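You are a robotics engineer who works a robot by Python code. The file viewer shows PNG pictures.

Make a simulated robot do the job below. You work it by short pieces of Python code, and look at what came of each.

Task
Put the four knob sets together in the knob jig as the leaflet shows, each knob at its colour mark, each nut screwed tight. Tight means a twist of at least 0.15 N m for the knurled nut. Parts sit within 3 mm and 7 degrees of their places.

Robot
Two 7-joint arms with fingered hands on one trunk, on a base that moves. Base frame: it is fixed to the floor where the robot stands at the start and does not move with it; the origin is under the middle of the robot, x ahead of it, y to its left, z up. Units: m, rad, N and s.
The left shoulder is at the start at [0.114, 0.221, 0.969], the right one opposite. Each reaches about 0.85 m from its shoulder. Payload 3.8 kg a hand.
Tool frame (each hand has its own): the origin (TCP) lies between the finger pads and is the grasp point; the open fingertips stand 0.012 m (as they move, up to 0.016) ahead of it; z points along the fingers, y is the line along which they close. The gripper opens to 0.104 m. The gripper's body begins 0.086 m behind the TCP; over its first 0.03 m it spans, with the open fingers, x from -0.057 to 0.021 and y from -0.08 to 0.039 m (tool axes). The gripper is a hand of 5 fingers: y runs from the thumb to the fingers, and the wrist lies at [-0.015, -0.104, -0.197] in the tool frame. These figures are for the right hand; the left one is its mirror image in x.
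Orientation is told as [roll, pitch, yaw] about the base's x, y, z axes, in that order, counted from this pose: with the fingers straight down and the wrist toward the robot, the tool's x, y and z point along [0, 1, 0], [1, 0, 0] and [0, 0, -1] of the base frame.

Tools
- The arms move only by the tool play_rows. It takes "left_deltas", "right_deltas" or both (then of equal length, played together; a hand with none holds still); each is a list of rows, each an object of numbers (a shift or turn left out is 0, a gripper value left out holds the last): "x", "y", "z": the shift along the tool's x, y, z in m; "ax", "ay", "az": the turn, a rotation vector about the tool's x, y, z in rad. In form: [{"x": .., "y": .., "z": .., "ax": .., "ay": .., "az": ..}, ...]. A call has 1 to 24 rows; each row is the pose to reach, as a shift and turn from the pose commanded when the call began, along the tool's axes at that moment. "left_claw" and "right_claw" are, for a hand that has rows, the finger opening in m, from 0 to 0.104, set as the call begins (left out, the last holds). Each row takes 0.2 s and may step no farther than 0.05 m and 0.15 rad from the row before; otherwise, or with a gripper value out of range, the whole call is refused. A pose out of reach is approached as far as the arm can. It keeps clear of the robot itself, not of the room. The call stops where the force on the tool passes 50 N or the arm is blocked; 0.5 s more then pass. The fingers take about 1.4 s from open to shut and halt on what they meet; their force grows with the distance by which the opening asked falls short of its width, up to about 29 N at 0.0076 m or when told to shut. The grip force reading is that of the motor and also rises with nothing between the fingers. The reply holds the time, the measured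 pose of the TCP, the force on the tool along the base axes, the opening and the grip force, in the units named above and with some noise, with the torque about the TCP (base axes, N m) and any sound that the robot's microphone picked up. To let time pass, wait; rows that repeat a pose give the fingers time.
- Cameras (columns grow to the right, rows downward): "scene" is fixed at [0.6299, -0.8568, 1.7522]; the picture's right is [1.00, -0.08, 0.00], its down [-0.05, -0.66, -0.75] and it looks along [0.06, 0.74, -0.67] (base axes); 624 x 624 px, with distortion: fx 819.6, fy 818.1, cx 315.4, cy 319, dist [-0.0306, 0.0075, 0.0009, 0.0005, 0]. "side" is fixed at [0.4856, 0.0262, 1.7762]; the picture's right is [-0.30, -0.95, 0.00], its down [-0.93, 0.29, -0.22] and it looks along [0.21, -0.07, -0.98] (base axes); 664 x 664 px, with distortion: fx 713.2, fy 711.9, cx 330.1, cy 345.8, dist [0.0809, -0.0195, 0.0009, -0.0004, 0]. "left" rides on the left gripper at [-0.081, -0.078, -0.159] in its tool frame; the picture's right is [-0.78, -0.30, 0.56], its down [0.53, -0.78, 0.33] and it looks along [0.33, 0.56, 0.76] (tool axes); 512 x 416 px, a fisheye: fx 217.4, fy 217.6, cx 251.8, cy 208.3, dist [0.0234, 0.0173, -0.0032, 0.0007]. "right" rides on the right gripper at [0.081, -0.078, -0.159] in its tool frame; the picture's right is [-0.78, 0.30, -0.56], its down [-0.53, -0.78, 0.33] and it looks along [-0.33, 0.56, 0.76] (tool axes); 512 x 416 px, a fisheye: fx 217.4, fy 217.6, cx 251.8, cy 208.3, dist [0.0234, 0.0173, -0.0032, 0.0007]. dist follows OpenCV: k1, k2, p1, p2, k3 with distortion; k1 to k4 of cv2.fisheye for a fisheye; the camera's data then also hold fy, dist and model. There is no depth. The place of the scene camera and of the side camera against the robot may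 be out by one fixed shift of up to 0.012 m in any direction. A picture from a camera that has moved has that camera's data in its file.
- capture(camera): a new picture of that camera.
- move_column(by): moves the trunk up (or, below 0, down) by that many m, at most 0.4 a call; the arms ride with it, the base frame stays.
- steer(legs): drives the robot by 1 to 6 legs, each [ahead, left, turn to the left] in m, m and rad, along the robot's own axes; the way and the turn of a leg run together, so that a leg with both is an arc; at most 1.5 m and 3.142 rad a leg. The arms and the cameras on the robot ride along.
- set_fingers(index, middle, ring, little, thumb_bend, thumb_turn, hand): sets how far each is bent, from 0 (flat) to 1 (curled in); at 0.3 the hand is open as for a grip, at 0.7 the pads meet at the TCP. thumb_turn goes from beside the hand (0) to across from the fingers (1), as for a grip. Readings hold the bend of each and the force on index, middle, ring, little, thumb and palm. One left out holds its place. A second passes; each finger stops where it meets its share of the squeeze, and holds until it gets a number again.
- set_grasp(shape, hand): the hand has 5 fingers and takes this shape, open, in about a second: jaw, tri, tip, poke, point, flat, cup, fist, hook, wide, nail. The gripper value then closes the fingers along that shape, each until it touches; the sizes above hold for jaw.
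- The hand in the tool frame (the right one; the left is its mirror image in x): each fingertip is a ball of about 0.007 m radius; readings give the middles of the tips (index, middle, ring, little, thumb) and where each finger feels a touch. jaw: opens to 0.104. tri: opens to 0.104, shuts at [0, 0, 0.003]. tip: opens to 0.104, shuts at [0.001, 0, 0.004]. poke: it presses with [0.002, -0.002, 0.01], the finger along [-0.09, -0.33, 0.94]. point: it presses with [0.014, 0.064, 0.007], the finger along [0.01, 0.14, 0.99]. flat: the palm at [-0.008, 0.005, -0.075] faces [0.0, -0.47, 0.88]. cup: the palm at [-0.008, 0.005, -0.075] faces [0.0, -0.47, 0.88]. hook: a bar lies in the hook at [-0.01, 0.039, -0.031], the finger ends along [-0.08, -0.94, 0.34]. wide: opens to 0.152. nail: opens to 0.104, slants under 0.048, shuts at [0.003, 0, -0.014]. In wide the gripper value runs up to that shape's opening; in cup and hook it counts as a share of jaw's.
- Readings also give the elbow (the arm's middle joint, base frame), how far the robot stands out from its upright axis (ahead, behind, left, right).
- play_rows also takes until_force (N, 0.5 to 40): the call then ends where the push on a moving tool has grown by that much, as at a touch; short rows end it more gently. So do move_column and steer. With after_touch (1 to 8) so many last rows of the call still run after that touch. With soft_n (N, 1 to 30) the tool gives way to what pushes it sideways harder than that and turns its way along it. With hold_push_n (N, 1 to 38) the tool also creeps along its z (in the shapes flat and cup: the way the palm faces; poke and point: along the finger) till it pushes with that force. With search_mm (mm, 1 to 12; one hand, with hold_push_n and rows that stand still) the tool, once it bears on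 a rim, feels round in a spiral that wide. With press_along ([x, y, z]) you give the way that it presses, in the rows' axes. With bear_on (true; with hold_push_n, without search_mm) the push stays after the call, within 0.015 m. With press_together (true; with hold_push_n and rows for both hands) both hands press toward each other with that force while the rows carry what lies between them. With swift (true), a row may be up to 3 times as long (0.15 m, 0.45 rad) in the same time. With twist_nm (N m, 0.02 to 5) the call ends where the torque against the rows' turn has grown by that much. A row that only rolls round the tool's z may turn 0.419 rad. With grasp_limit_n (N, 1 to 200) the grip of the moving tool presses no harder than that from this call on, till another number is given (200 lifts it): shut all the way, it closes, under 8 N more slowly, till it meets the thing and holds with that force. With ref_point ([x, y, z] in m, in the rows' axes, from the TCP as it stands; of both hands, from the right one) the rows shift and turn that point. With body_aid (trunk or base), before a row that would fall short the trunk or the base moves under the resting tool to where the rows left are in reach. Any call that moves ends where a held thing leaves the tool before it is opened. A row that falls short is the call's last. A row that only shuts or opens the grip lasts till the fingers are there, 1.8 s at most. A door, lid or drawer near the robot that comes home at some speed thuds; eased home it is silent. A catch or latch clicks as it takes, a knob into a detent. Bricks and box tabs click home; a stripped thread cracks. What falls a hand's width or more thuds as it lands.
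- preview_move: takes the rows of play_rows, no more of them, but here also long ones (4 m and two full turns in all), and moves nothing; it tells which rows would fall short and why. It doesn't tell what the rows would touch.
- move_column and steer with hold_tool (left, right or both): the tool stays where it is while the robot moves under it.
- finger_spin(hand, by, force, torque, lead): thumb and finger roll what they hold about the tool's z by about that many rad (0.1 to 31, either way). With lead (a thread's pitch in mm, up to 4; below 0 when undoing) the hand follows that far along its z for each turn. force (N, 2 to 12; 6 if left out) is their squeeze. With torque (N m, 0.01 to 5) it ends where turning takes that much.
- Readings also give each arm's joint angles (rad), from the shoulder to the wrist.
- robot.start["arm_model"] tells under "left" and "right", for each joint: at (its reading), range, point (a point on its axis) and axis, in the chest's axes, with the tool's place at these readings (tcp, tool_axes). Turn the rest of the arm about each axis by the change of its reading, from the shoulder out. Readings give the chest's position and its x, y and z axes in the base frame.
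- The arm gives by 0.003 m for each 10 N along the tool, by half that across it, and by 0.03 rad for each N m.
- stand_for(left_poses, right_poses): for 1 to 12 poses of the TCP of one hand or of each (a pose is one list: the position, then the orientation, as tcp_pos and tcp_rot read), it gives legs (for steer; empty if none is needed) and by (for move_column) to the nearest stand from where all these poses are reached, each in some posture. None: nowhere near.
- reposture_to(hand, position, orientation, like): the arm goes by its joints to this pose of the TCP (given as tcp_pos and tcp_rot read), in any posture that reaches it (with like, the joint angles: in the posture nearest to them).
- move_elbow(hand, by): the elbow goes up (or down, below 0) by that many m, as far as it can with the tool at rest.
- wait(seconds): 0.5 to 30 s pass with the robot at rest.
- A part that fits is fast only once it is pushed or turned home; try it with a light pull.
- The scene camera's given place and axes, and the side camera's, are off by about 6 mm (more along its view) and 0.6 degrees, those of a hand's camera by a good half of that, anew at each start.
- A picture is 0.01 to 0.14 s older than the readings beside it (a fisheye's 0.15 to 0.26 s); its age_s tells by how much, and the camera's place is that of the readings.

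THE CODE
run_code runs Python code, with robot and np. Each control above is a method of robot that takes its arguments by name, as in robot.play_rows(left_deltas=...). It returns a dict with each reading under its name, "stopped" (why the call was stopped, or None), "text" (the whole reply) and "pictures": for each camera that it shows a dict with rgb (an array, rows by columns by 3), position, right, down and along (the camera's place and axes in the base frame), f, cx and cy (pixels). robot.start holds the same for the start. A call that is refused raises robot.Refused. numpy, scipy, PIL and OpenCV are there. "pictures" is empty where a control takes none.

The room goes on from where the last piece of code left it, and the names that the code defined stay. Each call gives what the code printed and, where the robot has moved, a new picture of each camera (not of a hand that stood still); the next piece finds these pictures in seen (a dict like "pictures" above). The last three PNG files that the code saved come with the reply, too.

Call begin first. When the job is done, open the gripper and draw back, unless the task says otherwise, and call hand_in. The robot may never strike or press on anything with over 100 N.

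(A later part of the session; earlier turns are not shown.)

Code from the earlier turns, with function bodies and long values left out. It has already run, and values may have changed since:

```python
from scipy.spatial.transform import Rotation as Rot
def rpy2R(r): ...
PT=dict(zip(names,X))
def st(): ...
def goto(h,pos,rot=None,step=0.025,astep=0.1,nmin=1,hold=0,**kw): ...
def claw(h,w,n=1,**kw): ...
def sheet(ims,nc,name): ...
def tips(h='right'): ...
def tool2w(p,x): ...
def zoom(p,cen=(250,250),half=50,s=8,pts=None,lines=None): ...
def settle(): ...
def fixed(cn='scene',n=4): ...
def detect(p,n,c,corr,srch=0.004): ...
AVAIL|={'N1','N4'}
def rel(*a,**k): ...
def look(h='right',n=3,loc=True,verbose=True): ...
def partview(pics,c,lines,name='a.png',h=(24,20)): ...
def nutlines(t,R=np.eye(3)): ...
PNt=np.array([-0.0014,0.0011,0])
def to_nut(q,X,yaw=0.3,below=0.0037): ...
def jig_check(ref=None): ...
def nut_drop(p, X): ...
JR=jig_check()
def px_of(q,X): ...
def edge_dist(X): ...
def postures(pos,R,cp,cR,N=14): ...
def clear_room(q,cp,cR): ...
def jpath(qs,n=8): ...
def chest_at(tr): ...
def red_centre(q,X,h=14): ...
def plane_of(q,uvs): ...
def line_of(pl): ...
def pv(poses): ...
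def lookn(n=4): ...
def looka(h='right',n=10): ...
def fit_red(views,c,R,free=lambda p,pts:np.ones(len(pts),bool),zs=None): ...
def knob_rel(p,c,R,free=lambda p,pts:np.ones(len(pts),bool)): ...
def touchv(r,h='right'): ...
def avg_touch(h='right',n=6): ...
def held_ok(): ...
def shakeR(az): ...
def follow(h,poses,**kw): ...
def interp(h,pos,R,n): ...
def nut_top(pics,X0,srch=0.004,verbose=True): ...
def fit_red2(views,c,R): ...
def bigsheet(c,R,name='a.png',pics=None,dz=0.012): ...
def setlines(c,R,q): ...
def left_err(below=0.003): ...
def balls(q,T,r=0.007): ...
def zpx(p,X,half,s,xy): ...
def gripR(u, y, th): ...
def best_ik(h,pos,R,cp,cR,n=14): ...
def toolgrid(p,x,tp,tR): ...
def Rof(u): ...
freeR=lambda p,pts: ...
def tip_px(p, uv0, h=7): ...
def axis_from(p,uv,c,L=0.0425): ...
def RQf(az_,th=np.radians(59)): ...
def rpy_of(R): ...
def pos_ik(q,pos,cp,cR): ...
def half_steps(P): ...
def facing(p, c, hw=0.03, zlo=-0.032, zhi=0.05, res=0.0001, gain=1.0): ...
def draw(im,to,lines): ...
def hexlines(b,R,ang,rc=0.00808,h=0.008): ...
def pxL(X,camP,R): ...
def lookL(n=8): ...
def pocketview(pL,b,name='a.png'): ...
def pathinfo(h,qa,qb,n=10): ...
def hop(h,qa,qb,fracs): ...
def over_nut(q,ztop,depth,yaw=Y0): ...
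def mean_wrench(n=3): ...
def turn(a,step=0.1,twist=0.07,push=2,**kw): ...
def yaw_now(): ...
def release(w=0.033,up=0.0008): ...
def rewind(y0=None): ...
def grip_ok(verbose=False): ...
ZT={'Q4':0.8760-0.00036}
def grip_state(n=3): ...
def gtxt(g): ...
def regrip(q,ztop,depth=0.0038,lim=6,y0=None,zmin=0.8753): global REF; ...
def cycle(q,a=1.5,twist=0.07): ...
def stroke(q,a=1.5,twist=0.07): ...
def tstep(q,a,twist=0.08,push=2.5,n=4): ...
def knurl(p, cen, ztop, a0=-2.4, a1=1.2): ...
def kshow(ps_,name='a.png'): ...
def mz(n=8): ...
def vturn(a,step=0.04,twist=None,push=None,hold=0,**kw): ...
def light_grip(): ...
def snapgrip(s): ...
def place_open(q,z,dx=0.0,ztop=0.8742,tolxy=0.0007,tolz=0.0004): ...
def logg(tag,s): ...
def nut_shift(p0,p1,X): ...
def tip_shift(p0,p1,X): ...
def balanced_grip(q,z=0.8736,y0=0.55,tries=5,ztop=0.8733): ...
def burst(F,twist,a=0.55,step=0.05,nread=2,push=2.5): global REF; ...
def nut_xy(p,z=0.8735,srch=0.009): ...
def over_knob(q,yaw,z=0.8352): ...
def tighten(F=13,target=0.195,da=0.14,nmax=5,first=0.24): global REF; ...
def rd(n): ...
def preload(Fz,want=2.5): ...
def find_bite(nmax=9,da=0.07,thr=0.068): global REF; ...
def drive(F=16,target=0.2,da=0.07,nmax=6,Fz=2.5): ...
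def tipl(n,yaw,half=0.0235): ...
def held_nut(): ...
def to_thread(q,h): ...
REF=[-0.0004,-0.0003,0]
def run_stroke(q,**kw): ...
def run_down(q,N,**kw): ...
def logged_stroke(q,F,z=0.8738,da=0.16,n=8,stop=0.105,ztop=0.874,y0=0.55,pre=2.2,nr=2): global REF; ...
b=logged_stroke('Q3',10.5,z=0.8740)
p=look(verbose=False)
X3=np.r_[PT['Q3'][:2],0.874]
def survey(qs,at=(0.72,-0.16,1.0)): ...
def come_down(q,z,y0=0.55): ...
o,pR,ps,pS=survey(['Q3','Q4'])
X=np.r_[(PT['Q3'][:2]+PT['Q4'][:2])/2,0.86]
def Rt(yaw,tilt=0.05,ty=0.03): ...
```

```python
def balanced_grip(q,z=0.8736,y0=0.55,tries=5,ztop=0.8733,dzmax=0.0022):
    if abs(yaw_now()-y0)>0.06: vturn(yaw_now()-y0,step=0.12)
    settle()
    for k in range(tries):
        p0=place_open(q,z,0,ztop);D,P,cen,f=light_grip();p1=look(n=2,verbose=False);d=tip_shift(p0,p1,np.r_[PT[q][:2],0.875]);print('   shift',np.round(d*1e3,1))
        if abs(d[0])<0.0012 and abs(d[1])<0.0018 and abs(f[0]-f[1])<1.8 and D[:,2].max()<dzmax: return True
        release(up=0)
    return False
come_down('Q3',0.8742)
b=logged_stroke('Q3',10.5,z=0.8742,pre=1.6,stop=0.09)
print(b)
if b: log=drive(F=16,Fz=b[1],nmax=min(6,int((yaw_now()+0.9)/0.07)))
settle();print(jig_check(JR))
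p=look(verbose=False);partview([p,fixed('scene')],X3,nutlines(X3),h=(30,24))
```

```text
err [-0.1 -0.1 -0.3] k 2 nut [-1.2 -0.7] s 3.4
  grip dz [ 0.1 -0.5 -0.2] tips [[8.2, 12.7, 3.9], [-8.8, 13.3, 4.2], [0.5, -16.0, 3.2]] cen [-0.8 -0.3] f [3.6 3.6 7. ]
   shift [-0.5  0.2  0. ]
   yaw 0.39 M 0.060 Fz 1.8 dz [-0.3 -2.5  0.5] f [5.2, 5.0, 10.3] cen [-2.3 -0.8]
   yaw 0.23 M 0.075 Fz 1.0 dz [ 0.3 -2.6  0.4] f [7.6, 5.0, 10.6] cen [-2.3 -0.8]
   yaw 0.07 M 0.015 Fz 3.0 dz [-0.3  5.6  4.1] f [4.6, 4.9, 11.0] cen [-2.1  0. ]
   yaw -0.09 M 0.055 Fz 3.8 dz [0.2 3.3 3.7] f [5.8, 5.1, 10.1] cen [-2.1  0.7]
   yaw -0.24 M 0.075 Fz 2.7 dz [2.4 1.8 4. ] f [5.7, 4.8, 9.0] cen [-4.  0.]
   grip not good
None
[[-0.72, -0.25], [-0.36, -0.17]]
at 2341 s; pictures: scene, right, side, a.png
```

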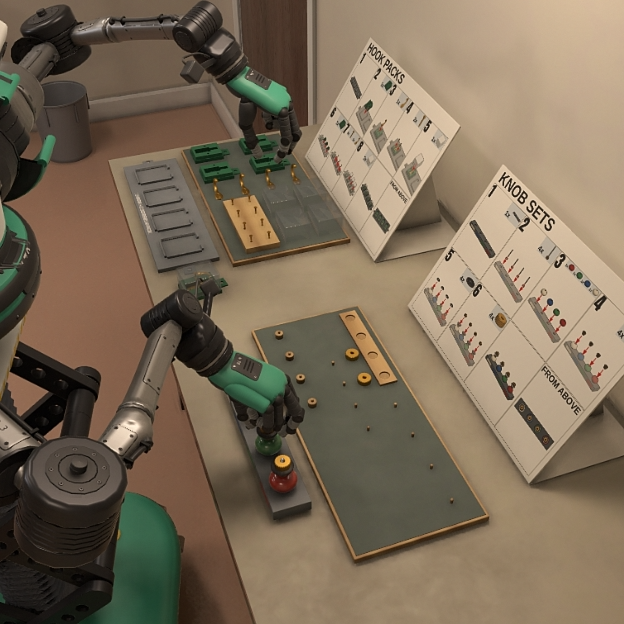

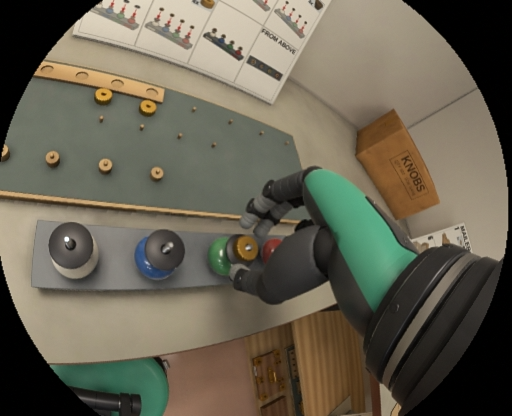

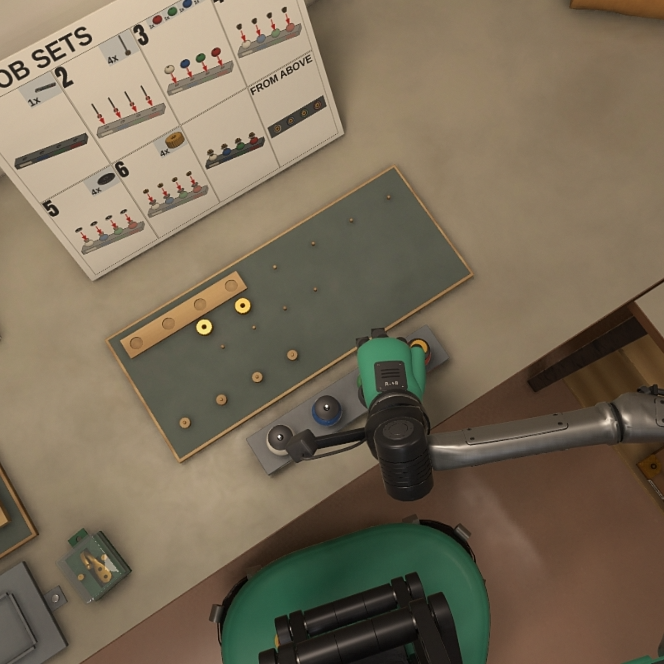

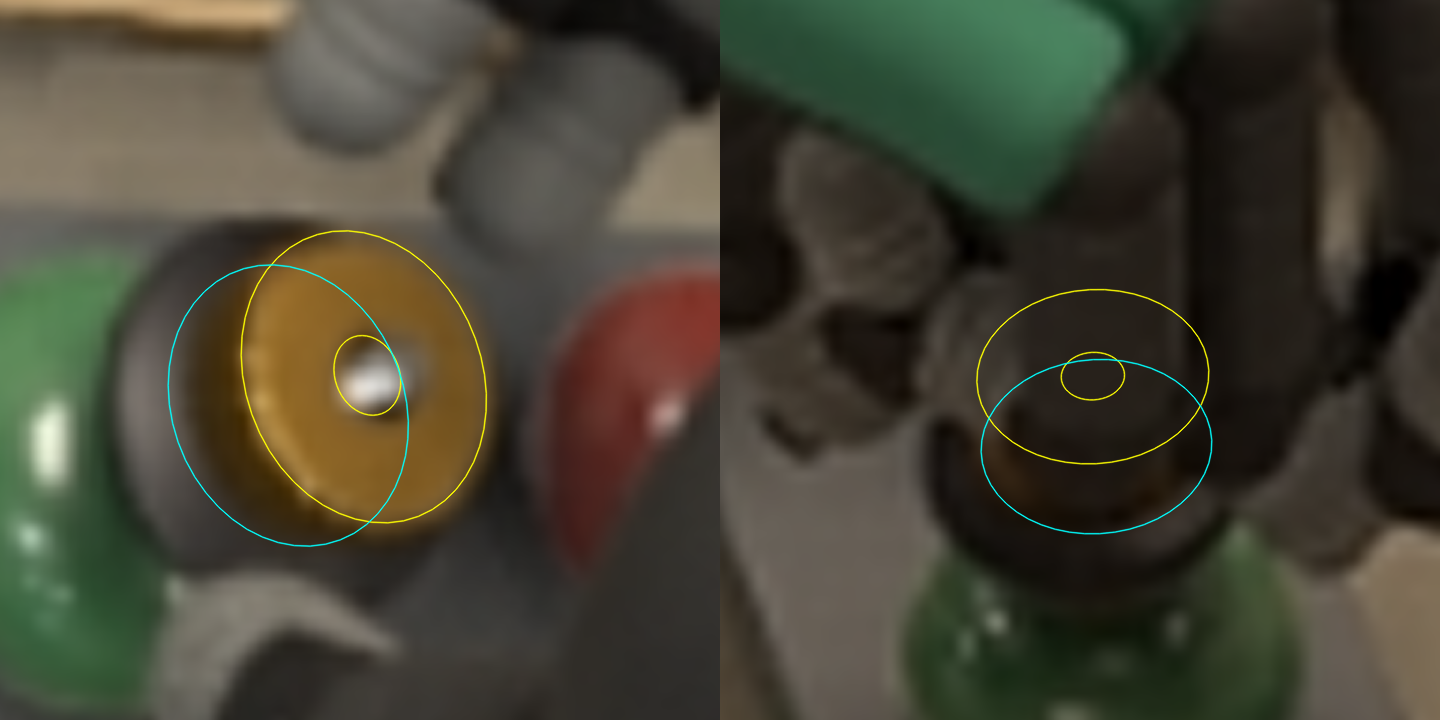

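```python
import types
print(REF,PNt,ZT,{k:np.round(PT[k],4) for k in ['Q1','Q2','Q3','Q4','N1','N2']},AVAIL)
s=settle();print(s['text'])
p=look();Xq=np.r_[PT['Q3'][:2],0.874];partview([p,fixed('scene')],Xq,nutlines(Xq),h=(30,24))
```

```text
[-0.0003, 0.0, 0.0] [-0.0014  0.0011  0.    ] {'Q4': 0.8742, 'Q3': 0.873671752225774} {'Q1': array([0.5809, 0.0627, 0.822 ]), 'Q2': array([ 0.5995, -0.0047,  0.822 ]), 'Q3': array([ 0.6181, -0.0721,  0.822 ]), 'Q4': array([ 0.6365, -0.1396,  0.822 ]), 'N1': array([0.7609, 0.1204, 0.822 ]), 'N2': array([0.7743, 0.0623, 0.822 ])} {'N1', 'P1', 'P2', 'P3', 'P0', 'P5', 'P4', 'N2'}
time_s: 2341.8
left_tcp_pos: [0.639, 0.3309, 1.0812]
left_tcp_rot: [0.001, -0.003, -0.248]
left_force: [0.3, -0.2, -0.3]
left_mean force: [-0.2, 0.09, -0.18]
left_moment: [0.01, -0.02, 0.0]
left_width: 0.0183
left_finger_force: 0.1
left_shape: tri
left_bend: [0.62, 0.63, 0.95, 0.96, 0.63, 1.0]
left_finger forces: [0.0, 0.0, 0.0, 0.0, 0.0, 0.0]
left_fingertips: [[-0.0089, 0.0174, 0.0032], [0.0086, 0.0171, 0.0038], [0.0246, -0.0076, -0.056], [0.0372, -0.0078, -0.0627], [0.0001, -0.0179, 0.0027]]
left_joint angles: [1.979, 1.468, -1.548, 2.15, 1.484, -1.234, 0.473]
left_elbow: [0.2861, 0.554, 1.1926]
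right_tcp_pos: [0.6176, -0.0709, 0.8745]
right_tcp_rot: [-0.027, -0.054, -0.248]
right_force: [0.5, 0.3, 0.4]
right_mean force: [0.07, -0.33, 0.04]
right_moment: [-0.02, -0.02, 0.01]
right_width: 0.0343
right_finger_force: 0.0
right_shape: tri
right_bend: [0.58, 0.58, 0.95, 0.96, 0.56, 1.0]
right_finger forces: [0.0, 0.0, 0.0, 0.0, 0.0, 0.0]
right_fingertips: [[0.0093, 0.0223, 0.0046], [-0.0078, 0.0231, 0.0037], [-0.0246, -0.0077, -0.0561], [-0.0373, -0.0079, -0.0621], [0.0002, -0.0232, 0.0021]]
right_joint angles: [1.428, 0.829, -1.682, 2.241, -2.585, 1.569, -1.421]
right_elbow: [0.4338, -0.3715, 1.1138]
trunk travel left (down, up): [-0.253, 0.204]
robot x, y, heading: [0.1809, 0.0508, -0.005]
stands out: [0.515, 0.356, 0.575, 0.474]
chest position: [0.1836, 0.0473, 1.1777]
chest axes: [[0.9937, -0.003, -0.1121], [0.003, 1.0, -0.0001], [0.1121, -0.0003, 0.9937]]
loc (5, 20) e [-0.57 -0.35  0.23  0.29 -0.07 -2.08] med px 0.03 bad []
at 2342 s; pictures: scene, side, a.png
```

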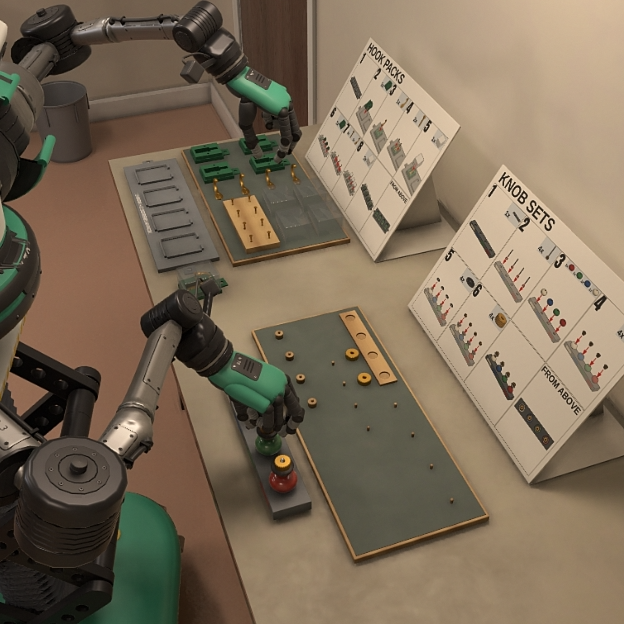

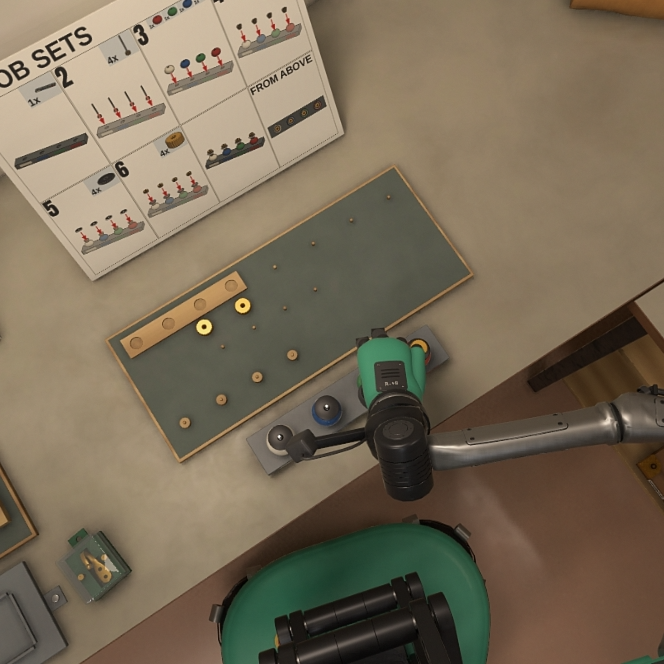

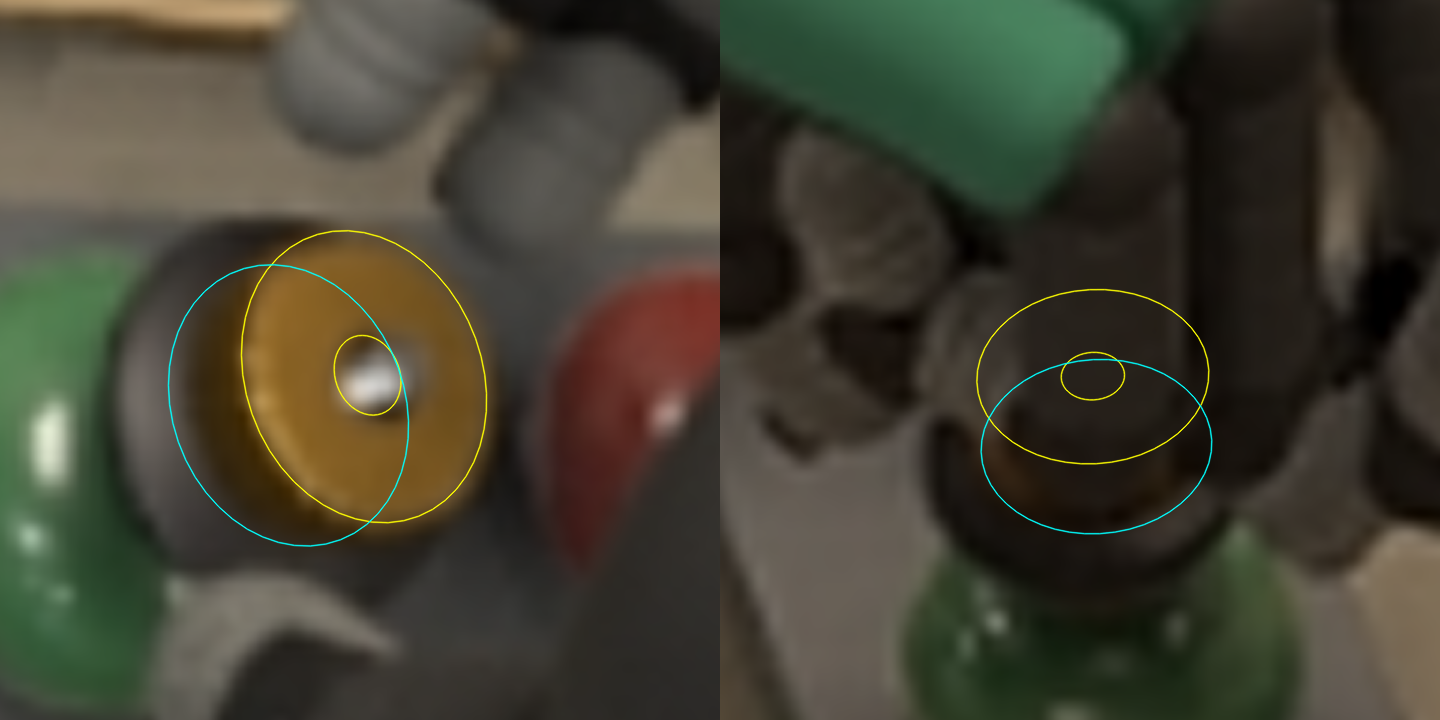

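```python
def Rt(yaw,tilt=0.044,ty=0.0): return rpy2R([0,0,yaw])@Rot.from_rotvec([-tilt,-ty,0]).as_matrix()
r=rel('right',[0,0,0.012],n=4,until_force=3);print(r['stopped'])
r=rel('right',[0,0,0.02],n=2)
come_down('Q3',0.8733,y0=0.35)
REF=[-0.0003,0,0]
ok=balanced_grip('Q3',z=0.8733,y0=0.35);print(ok)
if ok:
    b=find_bite();print(b)
    s=st();logg('now',s)
```

```text
None
  err [ 0.4 -0.4 -0.3] k 3 nut [-0.8 -0.5] s 3.6
  grip dz [-0.1  4.4  0.5] tips [[8.5, 11.2, 3.6], [-8.8, 13.8, 3.3], [-0.0, -17.4, 2.6]] cen [-2.2 -1.2] f [2.1 5.7 5.6]
   shift [-2.  -0.8 -0. ]
  err [ 0.2 -0.5  0.4] k 0 nut [-0.8 -0.3] s 3.7
  grip dz [-0.1  3.3  0.5] tips [[9.3, 13.3, 4.1], [-8.8, 15.1, 3.0], [-0.2, -16.3, 3.4]] cen [-1.1  0.3] f [2.2 3.6 4.8]
   shift [-0.6  0.5  0. ]
  err [ 0.3 -0.5  0.4] k 0 nut [-1.  -0.3] s 3.6
  grip dz [0.7 3.7 1.6] tips [[8.9, 12.0, 3.6], [-9.2, 14.3, 3.4], [0.1, -16.6, 3.3]] cen [-1.9 -0.3] f [2.9 5.1 6.1]
   shift [-0.  -0.5 -0. ]
  err [ 0.3 -0.5  0.4] k 0 nut [-1.2 -0.4] s 3.8
  grip dz [-1.   6.1  1.1] tips [[8.5, 11.4, 5.1], [-9.2, 14.2, 4.3], [0.0, -16.9, 2.7]] cen [-2.5 -0.7] f [3.2 5.6 5.9]
   shift [-0.2 -0.9 -0. ]
  err [ 0.3 -0.5  0.4] k 0 nut [-1.2 -0.5] s 3.5
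  grip dz [0.8 8.2 0.8] tips [[9.9, 11.2, 3.4], [-7.6, 14.9, 4.0], [0.5, -17.9, 3.3]] cen [-1.8 -1.1] f [3.2 6.  7.4]
   shift [ 0.1 -1.4 -0.1]
False
at 2388 s; pictures: scene, right, side
```

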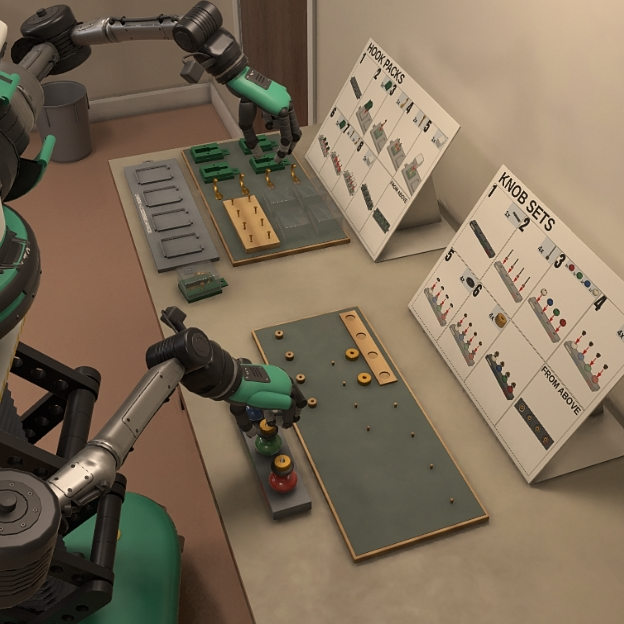

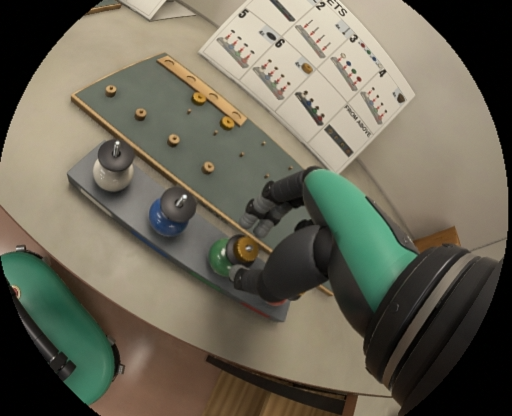

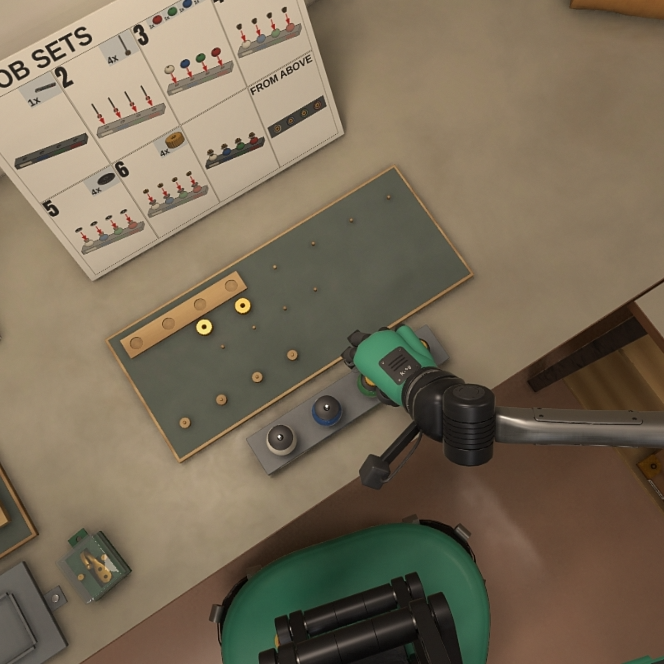

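```python
def contact_map(q,n=8):
    T=[];P=[];f=[]
    for i in range(n):
        s=settle();T.append(touchv(s));P.append(tips());f.append(s['right_finger forces'])
    T=np.array(T)[:,[0,1,4]];sd=T.std(0);T=T.mean(0);P=np.mean(P,0)[[0,1,4]];f=np.mean(f,0)[[0,1,4]]
    p=look(verbose=False);Tw=tool2w(p,T);Pw=tool2w(p,P)
    X_,par,sc=detect(p,'N',np.r_[PT[q][:2],0.874],p['corr'],0.003)
    print('  nut',np.round((X_[:2]-PT[q][:2])*1e3,1),'%.1f'%sc,'F',s['right_force'])
    for k,nm in enumerate(['idx','mid','thb']):
        print('  ',nm,'f %.1f'%f[k],'ball r %.1f z %.1f'%(np.linalg.norm(Pw[k,:2]-X_[:2])*1e3,Pw[k,2]*1e3),'touch r %.1f z %.1f'%(np.linalg.norm(Tw[k,:2]-X_[:2])*1e3,Tw[k,2]*1e3),'D',np.round((T[k]-P[k])*1e3,1),'|D| %.1f'%(np.linalg.norm(T[k]-P[k])*1e3),'sd',np.round(sd[k]*1e3,1))
    return p
p0=place_open('Q3',0.8736,0,0.874)
claw('right',0.0,n=3,grasp_limit_n=3.5);p=contact_map('Q3',5)
claw('right',0.0,n=2,grasp_limit_n=7);p=contact_map('Q3',5)
Xq=np.r_[PT['Q3'][:2],0.874];partview([p,fixed('scene')],Xq,[],h=(36,30))
```

```text
  err [ 0.3 -0.5  0.3] k 3 nut [-1.5 -0.2] s 3.6
  nut [-0.9  0.5] 3.2 F [0.1, 0.2, 2.8]
   idx f 2.8 ball r 15.4 z 868.8 touch r 10.7 z 869.7 D [-2.6 -3.9 -1. ] |D| 4.8 sd [0.3 0.3 0.3]
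   mid f 3.6 ball r 16.2 z 871.3 touch r 11.3 z 866.0 D [ 3.4 -4.3  5.1] |D| 7.4 sd [0.2 0.1 0.3]
   thb f 5.4 ball r 17.8 z 869.4 touch r 11.8 z 869.1 D [0.1 6.1 0.6] |D| 6.1 sd [0.4 0.3 0.3]
  nut [-0.9  0.6] 3.1 F [-0.5, -0.3, 1.3]
   idx f 4.2 ball r 15.0 z 868.6 touch r 10.8 z 869.6 D [-2.  -3.8 -1.1] |D| 4.5 sd [0.4 0.4 0.2]
   mid f 3.0 ball r 16.1 z 870.8 touch r 10.8 z 871.8 D [ 2.9 -4.5 -1.2] |D| 5.5 sd [0.6 0.3 0.1]
   thb f 8.8 ball r 16.8 z 869.7 touch r 11.8 z 868.7 D [-1.1  4.9  1.1] |D| 5.2 sd [0.7 0.3 0.1]
at 2397 s; pictures: scene, right, side, a.png
```

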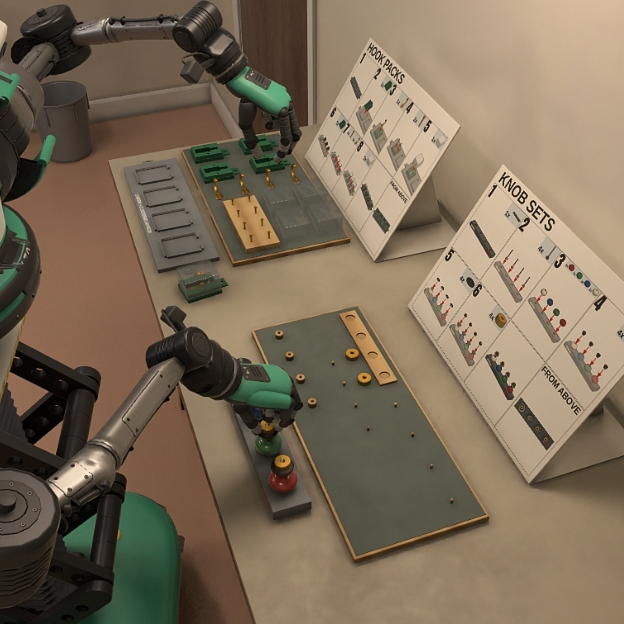

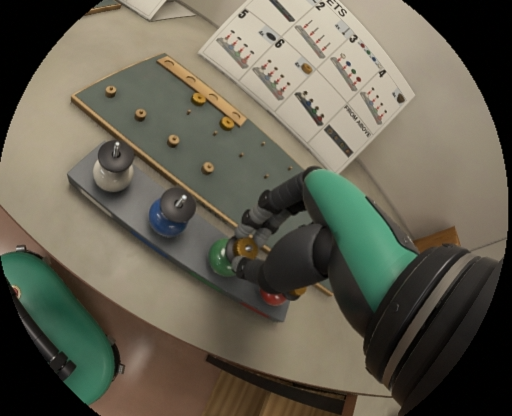

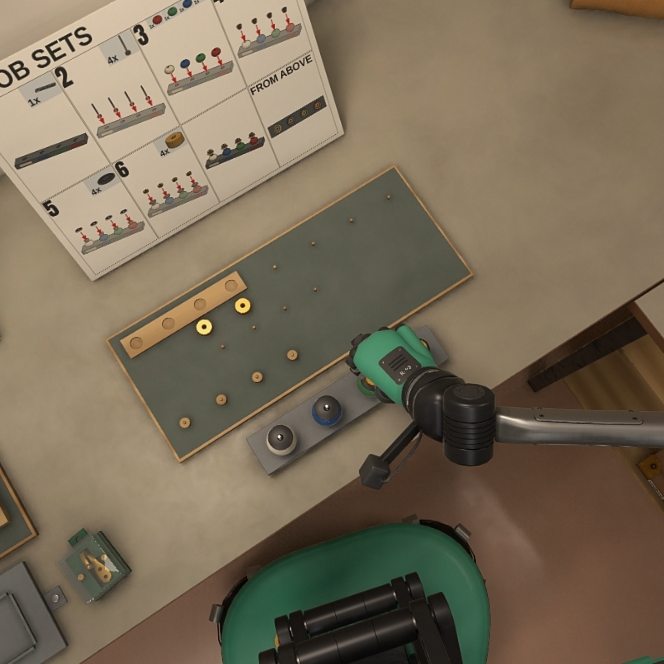

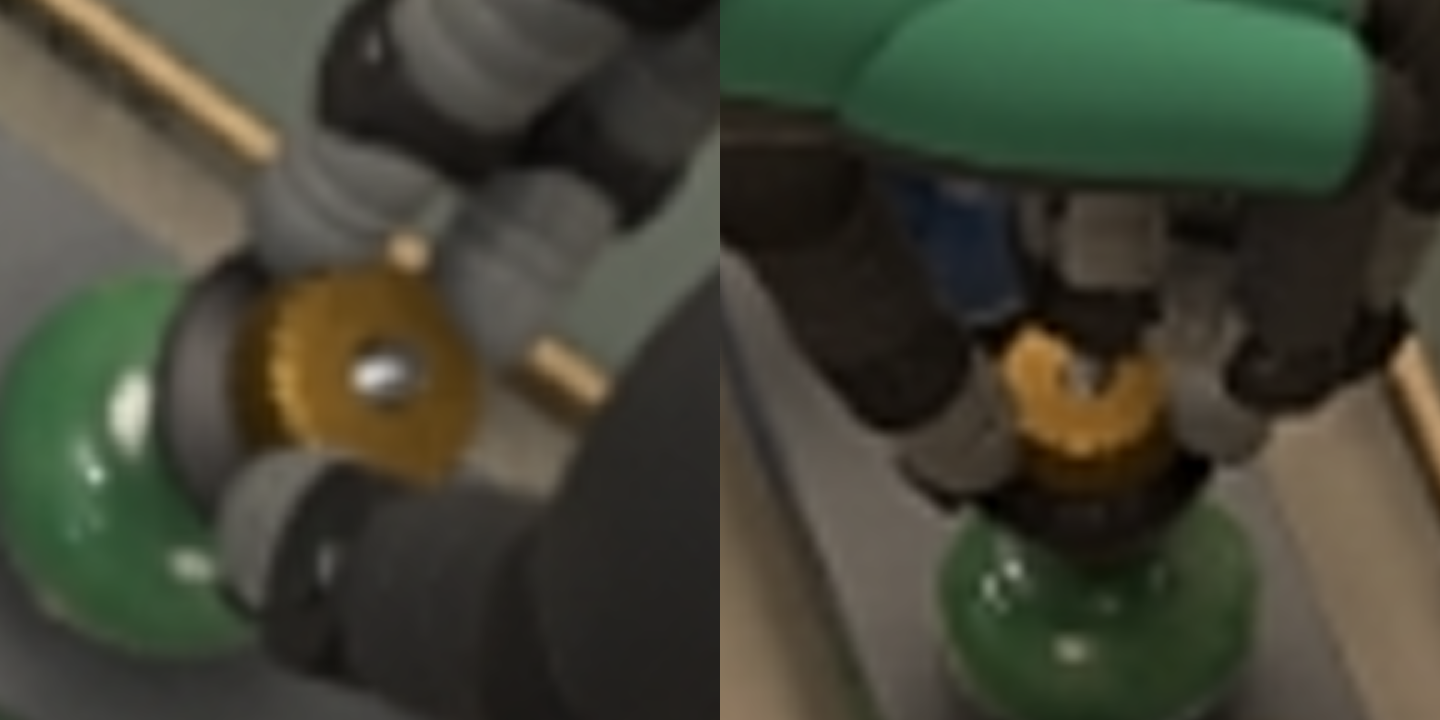

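```python
b=find_bite();print(b)
logg('now',st())
if b is not None and b[0]>0.068:
    log=drive(F=16,target=0.2,Fz=b[1])
else:
    release(up=0)
settle();p=look(verbose=False);partview([p,fixed('scene')],Xq,nutlines(Xq),h=(30,24))
```

```text
bite [(0.2, -0.003, 2.5, [-0.0, 2.0, 2.0]), (0.13, 0.02, 3.4, [1.0, 2.0, 2.0]), (0.06, 0.067, 1.0, [-0.0, 3.0, 1.0]), (-0.0, -0.007, 3.6, [3.0, 2.0, 4.0]), (-0.08, 0.053, 2.6, [3.0, -0.0, 3.0]), (-0.14, 0.067, 3.3, [3.0, 0.0, 3.0]), (-0.22, -0.02, 4.7, [0.0, 2.0, 3.0]), (-0.29, 0.017, 3.1, [1.0, 1.0, 1.0]), (-0.36, 0.057, 3.0, [1.0, -1.0, 3.0])]
(0.05666666666666667, 3.0)
  now t 2419.4 z 0.8745 Mz 0.05 F [-0.9, 2.3, 2.9] f [2.9, 2.7, 7.3] cen [-1.9  0.6] thx 0.6 rad 13.7 dz [ 0.9 -0.6  3.1] tz [3.4 3.2 3.2]
at 2422 s; pictures: scene, right, side, a.png
```

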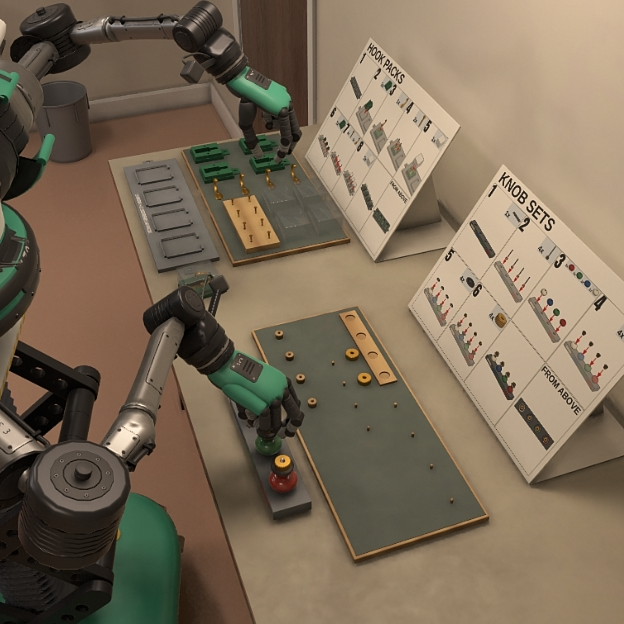

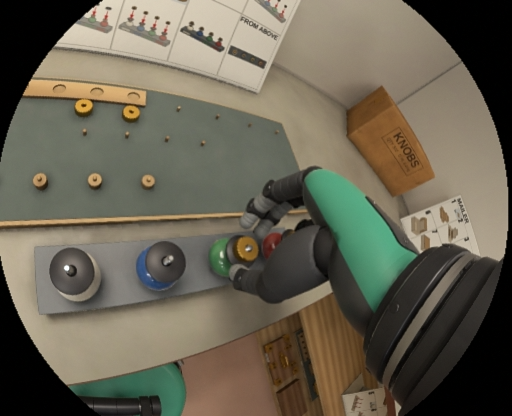

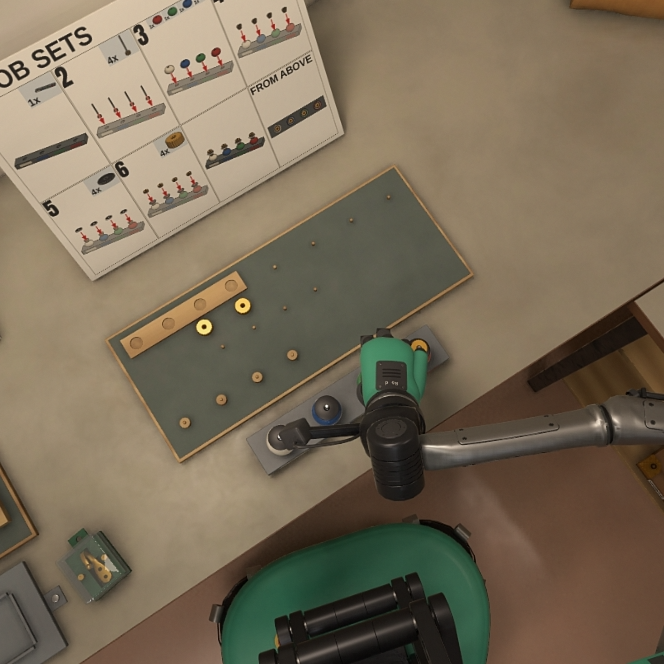

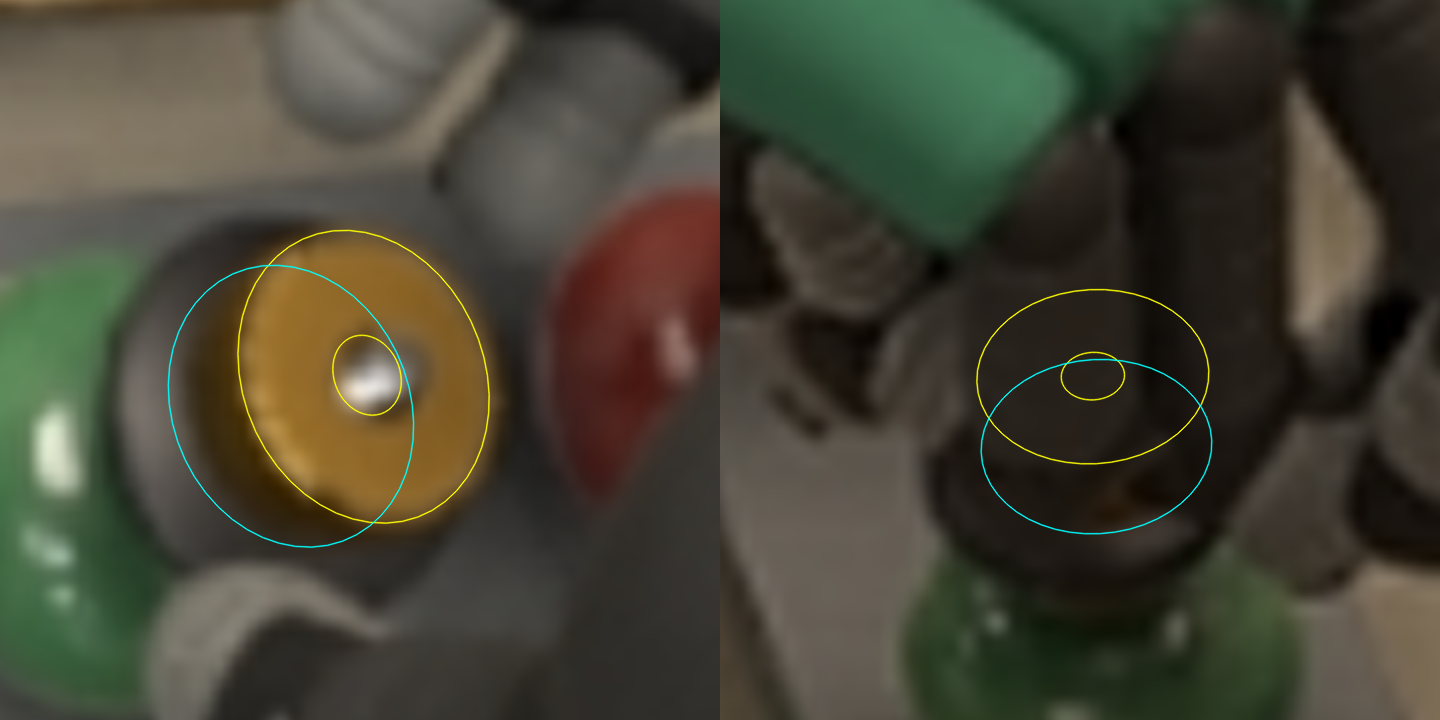

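```python
def attempt(q,z=0.8737,y0=0.45,F=16,target=0.21,thr=0.045,dzmax=0.0045):
    global REF;REF=[-0.0003,0,0]
    ok=balanced_grip(q,z=z,y0=y0,ztop=0.874,dzmax=dzmax,tries=3)
    if not ok: print('no grip');return None
    b=find_bite(thr=thr);logg('bite',st())
    if b is None or b[0]<=thr: release(up=0);return None
    return drive(F=F,target=target,Fz=b[1])
log=attempt('Q3')
settle();p=look(verbose=False);partview([p,fixed('scene')],Xq,nutlines(Xq),h=(30,24))
```

```text
err [ 0.3  0.1 -0.3] k 6 nut [-1.5 -0. ] s 3.6
  grip dz [-0.5 -0.3 -0.2] tips [[9.8, 12.0, 4.4], [-8.8, 13.7, 4.4], [-0.2, -17.4, 3.0]] cen [-0.7 -0.8] f [2.4 2.8 4.8]
   shift [-0.3 -1.3 -0.1]
  bite [(0.3, 0.057, 0.3, [0.0, -1.0, -0.0])]
  bite t 2436.0 z 0.8752 Mz 0.05 F [-1.3, 0.3, 0.2] f [3.3, 3.3, 7.4] cen [-1.1 -0.5] thx -1.6 rad 15.9 dz [ 0.  -0.8 -0.4] tz [3.9 4.1 2.9]  
  squeeze t 2436.7 z 0.8761 Mz 0.04 F [-0.4, -0.6, 0.6] f [7.1, 8.4, 13.8] cen [-0.8 -0.4] thx 1.1 rad 14.2 dz [-0.2  4.6  0.5] tz [3.  2.4 2.5]  
  yaw 0.23 M 0.030 Fz 3.5 t 2439.5 z 0.8760 Mz 0.00 F [0.3, 0.5, 3.5] f [8.1, 10.0, 12.9] cen [-2.1 -0.2] thx 0.8 rad 14.3 dz [ 0.9  2.8 -0.7] tz [2.7 3.8 3.2]  
  yaw 0.17 M 0.025 Fz 3.5 t 2441.1 z 0.8752 Mz 0.03 F [0.3, 0.1, 3.8] f [5.2, 9.5, 13.5] cen [-1.9 -0.1] thx 0.8 rad 14.3 dz [-0.5  3.4  0. ] tz [3.  3.8 3.2]  
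  yaw 0.09 M 0.080 Fz 3.3 t 2443.0 z 0.8753 Mz 0.08 F [-0.6, 0.6, 4.1] f [5.8, 10.2, 13.0] cen [-2.  -0.1] thx 0.8 rad 14.3 dz [0.  2.8 0.7] tz [2.9 3.8 3.2]  
  yaw 0.02 M 0.085 Fz 2.8 t 2444.6 z 0.8752 Mz 0.11 F [-0.4, 0.7, 2.6] f [4.4, 9.8, 14.8] cen [-2.5  0.2] thx 0.1 rad 13.8 dz [-0.7  1.   2.2] tz [3.5 3.8 2.1]  
  yaw -0.04 M 0.110 Fz 4.3 t 2446.2 z 0.8751 Mz 0.13 F [-1.6, 1.4, 4.4] f [5.0, 10.4, 14.8] cen [-2.5  0.2] thx 0.1 rad 13.8 dz [-0.5  2.8  2. ] tz [3.5 3.8 2.1]  
  yaw -0.11 M 0.100 Fz 3.2 t 2447.8 z 0.8751 Mz 0.11 F [-0.6, 0.6, 3.8] f [5.2, 10.6, 14.3] cen [-2.   0.6] thx 0.1 rad 14.1 dz [-1.4  2.4  1.4] tz [3.6 3.3 2.1]  
  torques [0.03, 0.025, 0.08, 0.085, 0.11, 0.1]
at 2451 s; pictures: scene, right, side, a.png
```

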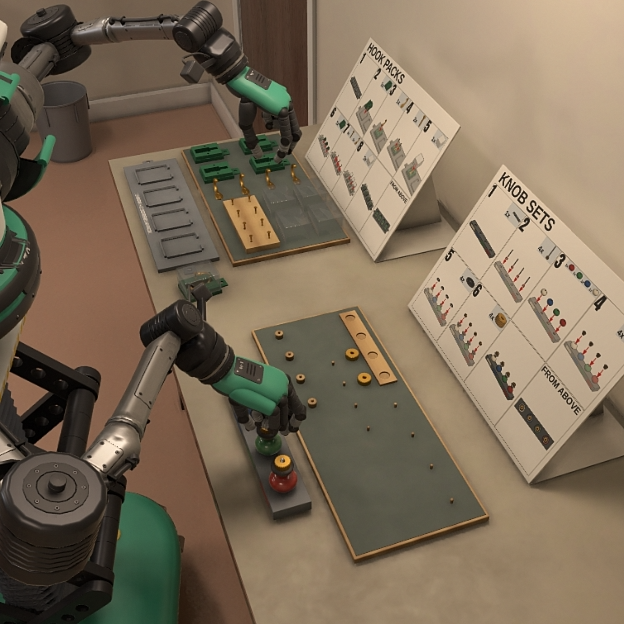

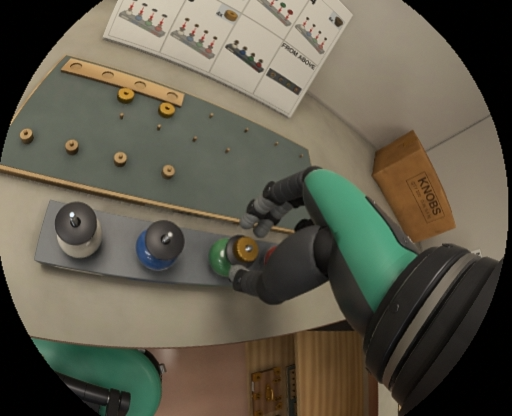

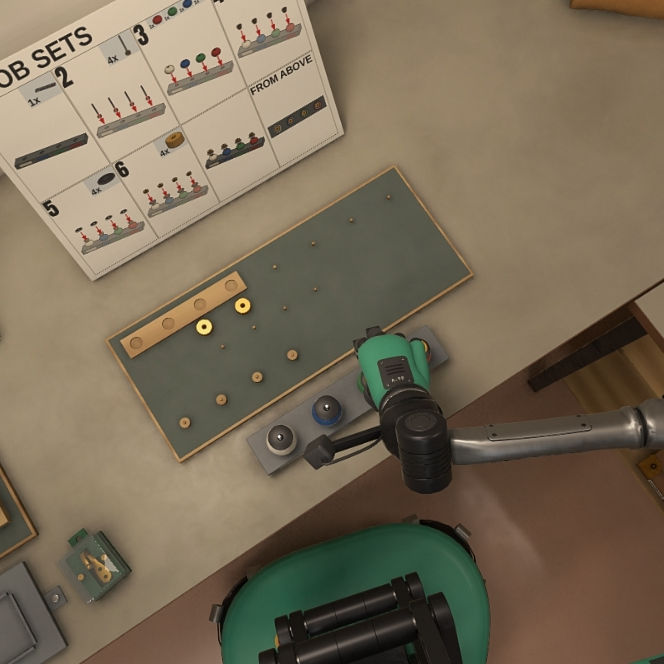

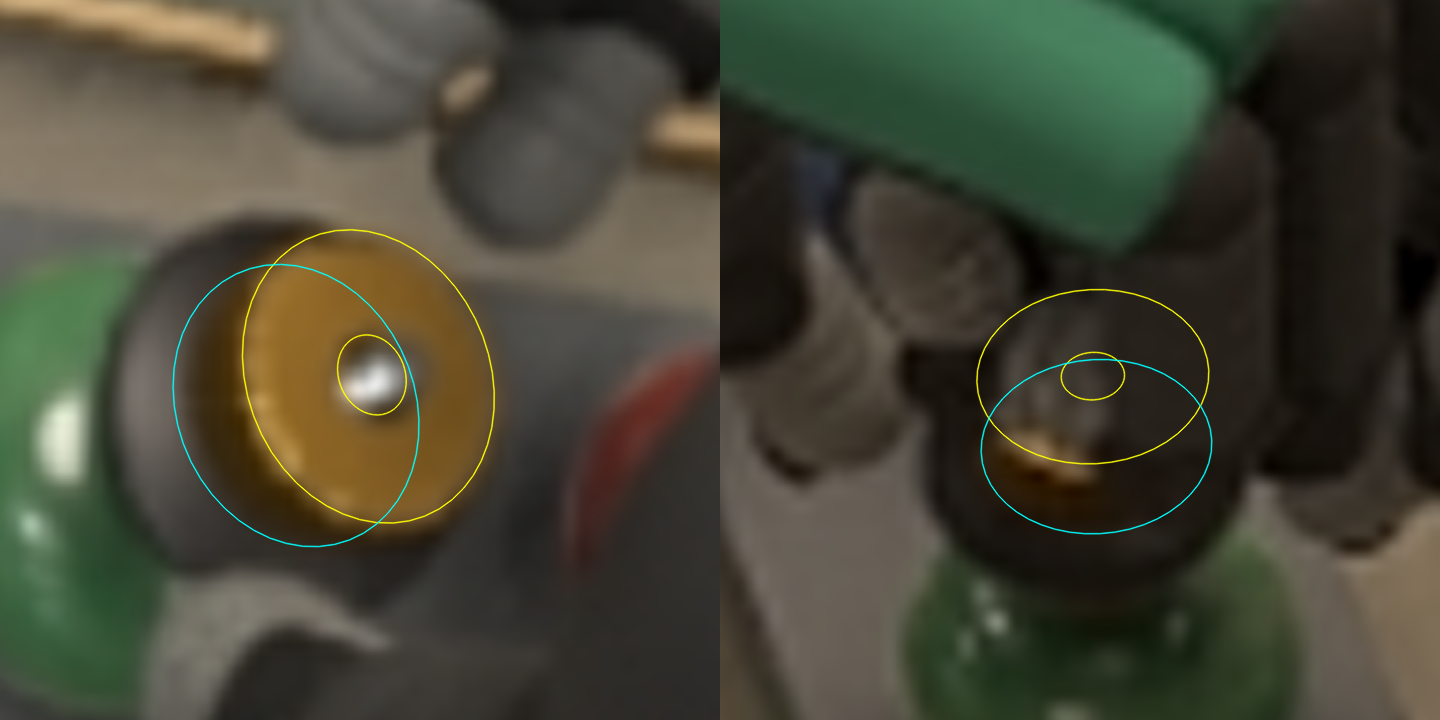

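```python
def drive2(F=17,target=0.21,da=0.08,nmax=14,Fz=2.5,ymin=-0.75,drop=0.07):
    s=claw('right',0.0,n=2,grasp_limit_n=F);cen,P,dz,f=logg('squeeze',s);log=[]
    for k in range(nmax):
        if abs(f[0]-f[1])>0.48*F or not np.nanmin(dz)<0.002 or abs(cen[0]-P[2,0])>0.0042: print('  grip not good, stop');break
        if yaw_now()<ymin: break
        preload(Fz,2.2)
        vturn(da,step=0.04);s,m,Fz=rd(2)
        if m>target-0.02: s,m2,Fz=rd(4);m=(2*m+4*m2)/6
        cen,P,dz,f=logg('yaw %.2f M %.3f Fz %.1f'%(yaw_now(),m,Fz),s);log.append(round(m,3))
        if m>target or (k>0 and m<max(log)-drop): break
    s=claw('right',0.0,n=1,grasp_limit_n=5);release(up=0);print('  torques',log);return log
REF=[-0.0003,0,0]
ok=balanced_grip('Q3',z=0.8738,y0=0.5,ztop=0.874,dzmax=0.0045,tries=3)
if ok: log=drive2(F=17,Fz=st()['right_force'][2])
settle();p=look(verbose=False);partview([p,fixed('scene')],Xq,nutlines(Xq),h=(30,24))
```

```text
err [-0.6  0.   0.3] k 2 nut [-1.5 -0.2] s 3.5
  grip dz [-0.1  0.2  1. ] tips [[8.6, 9.8, 4.2], [-8.6, 13.4, 4.1], [-0.5, -16.0, 3.1]] cen [-2.6 -0.8] f [4.1 2.1 5.8]
   shift [-1.3 -0.5 -0. ]
  err [-0.2 -0.3 -0.2] k 0 nut [-1.4 -0.3] s 3.3
  grip dz [0.3 1.1 0. ] tips [[8.6, 13.5, 3.5], [-9.0, 14.4, 3.2], [-0.1, -16.2, 3.3]] cen [-0.9  0.2] f [1.7 2.6 4.1]
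   shift [-0.2  1.4  0.1]
  squeeze t 2466.3 z 0.8747 Mz -0.01 F [-0.3, -0.6, -0.1] f [4.5, 6.4, 9.8] cen [0.5 0.2] thx -0.7 rad 15.4 dz [-0.1 -1.2 -0.1] tz [3.6 3.5 3.4]  
  yaw 0.42 M 0.020 Fz 1.1 t 2468.4 z 0.8754 Mz 0.04 F [-0.6, -0.4, 0.8] f [4.8, 5.9, 10.7] cen [0.  0.1] thx -0.7 rad 15.2 dz [-2.1 -0.2 -0.7] tz [4.4 3.5 3.4]  
  yaw 0.34 M 0.055 Fz 1.6 t 2470.4 z 0.8745 Mz 0.04 F [-0.1, 0.0, 1.6] f [6.0, 6.8, 11.0] cen [0.6 0.3] thx -0.7 rad 15.4 dz [-0.1 -1.1 -0.1] tz [3.9 3.5 3.4]  
  yaw 0.26 M 0.060 Fz 1.2 t 2472.2 z 0.8747 Mz 0.06 F [-1.0, 0.4, 1.1] f [8.3, 7.5, 15.3] cen [-1.3  0. ] thx -0.3 rad 15.2 dz [ 0.2 -0.8 -0.3] tz [4.2 3.2 3.3]  
  yaw 0.18 M 0.085 Fz 1.0 t 2473.8 z 0.8753 Mz 0.09 F [-0.1, 0.0, 0.7] f [9.0, 8.3, 16.4] cen [-1.1  0.1] thx -1.2 rad 15.2 dz [ 1.3 -0.3  0.3] tz [2.3 3.2 3. ]  
  yaw 0.10 M -0.050 Fz 16.0 t 2476.3 z 0.8800 Mz -0.06 F [-3.5, -0.7, 15.8] f [6.1, 8.6, 30.2] cen [-1.5  5.6] thx 0.2 rad 11.6 dz [8.3 6.6 7.2] tz [3.5 5.4 0. ]  
  torques [0.02, 0.055, 0.06, 0.085, -0.05]
at 2480 s; pictures: scene, right, side, a.png
```

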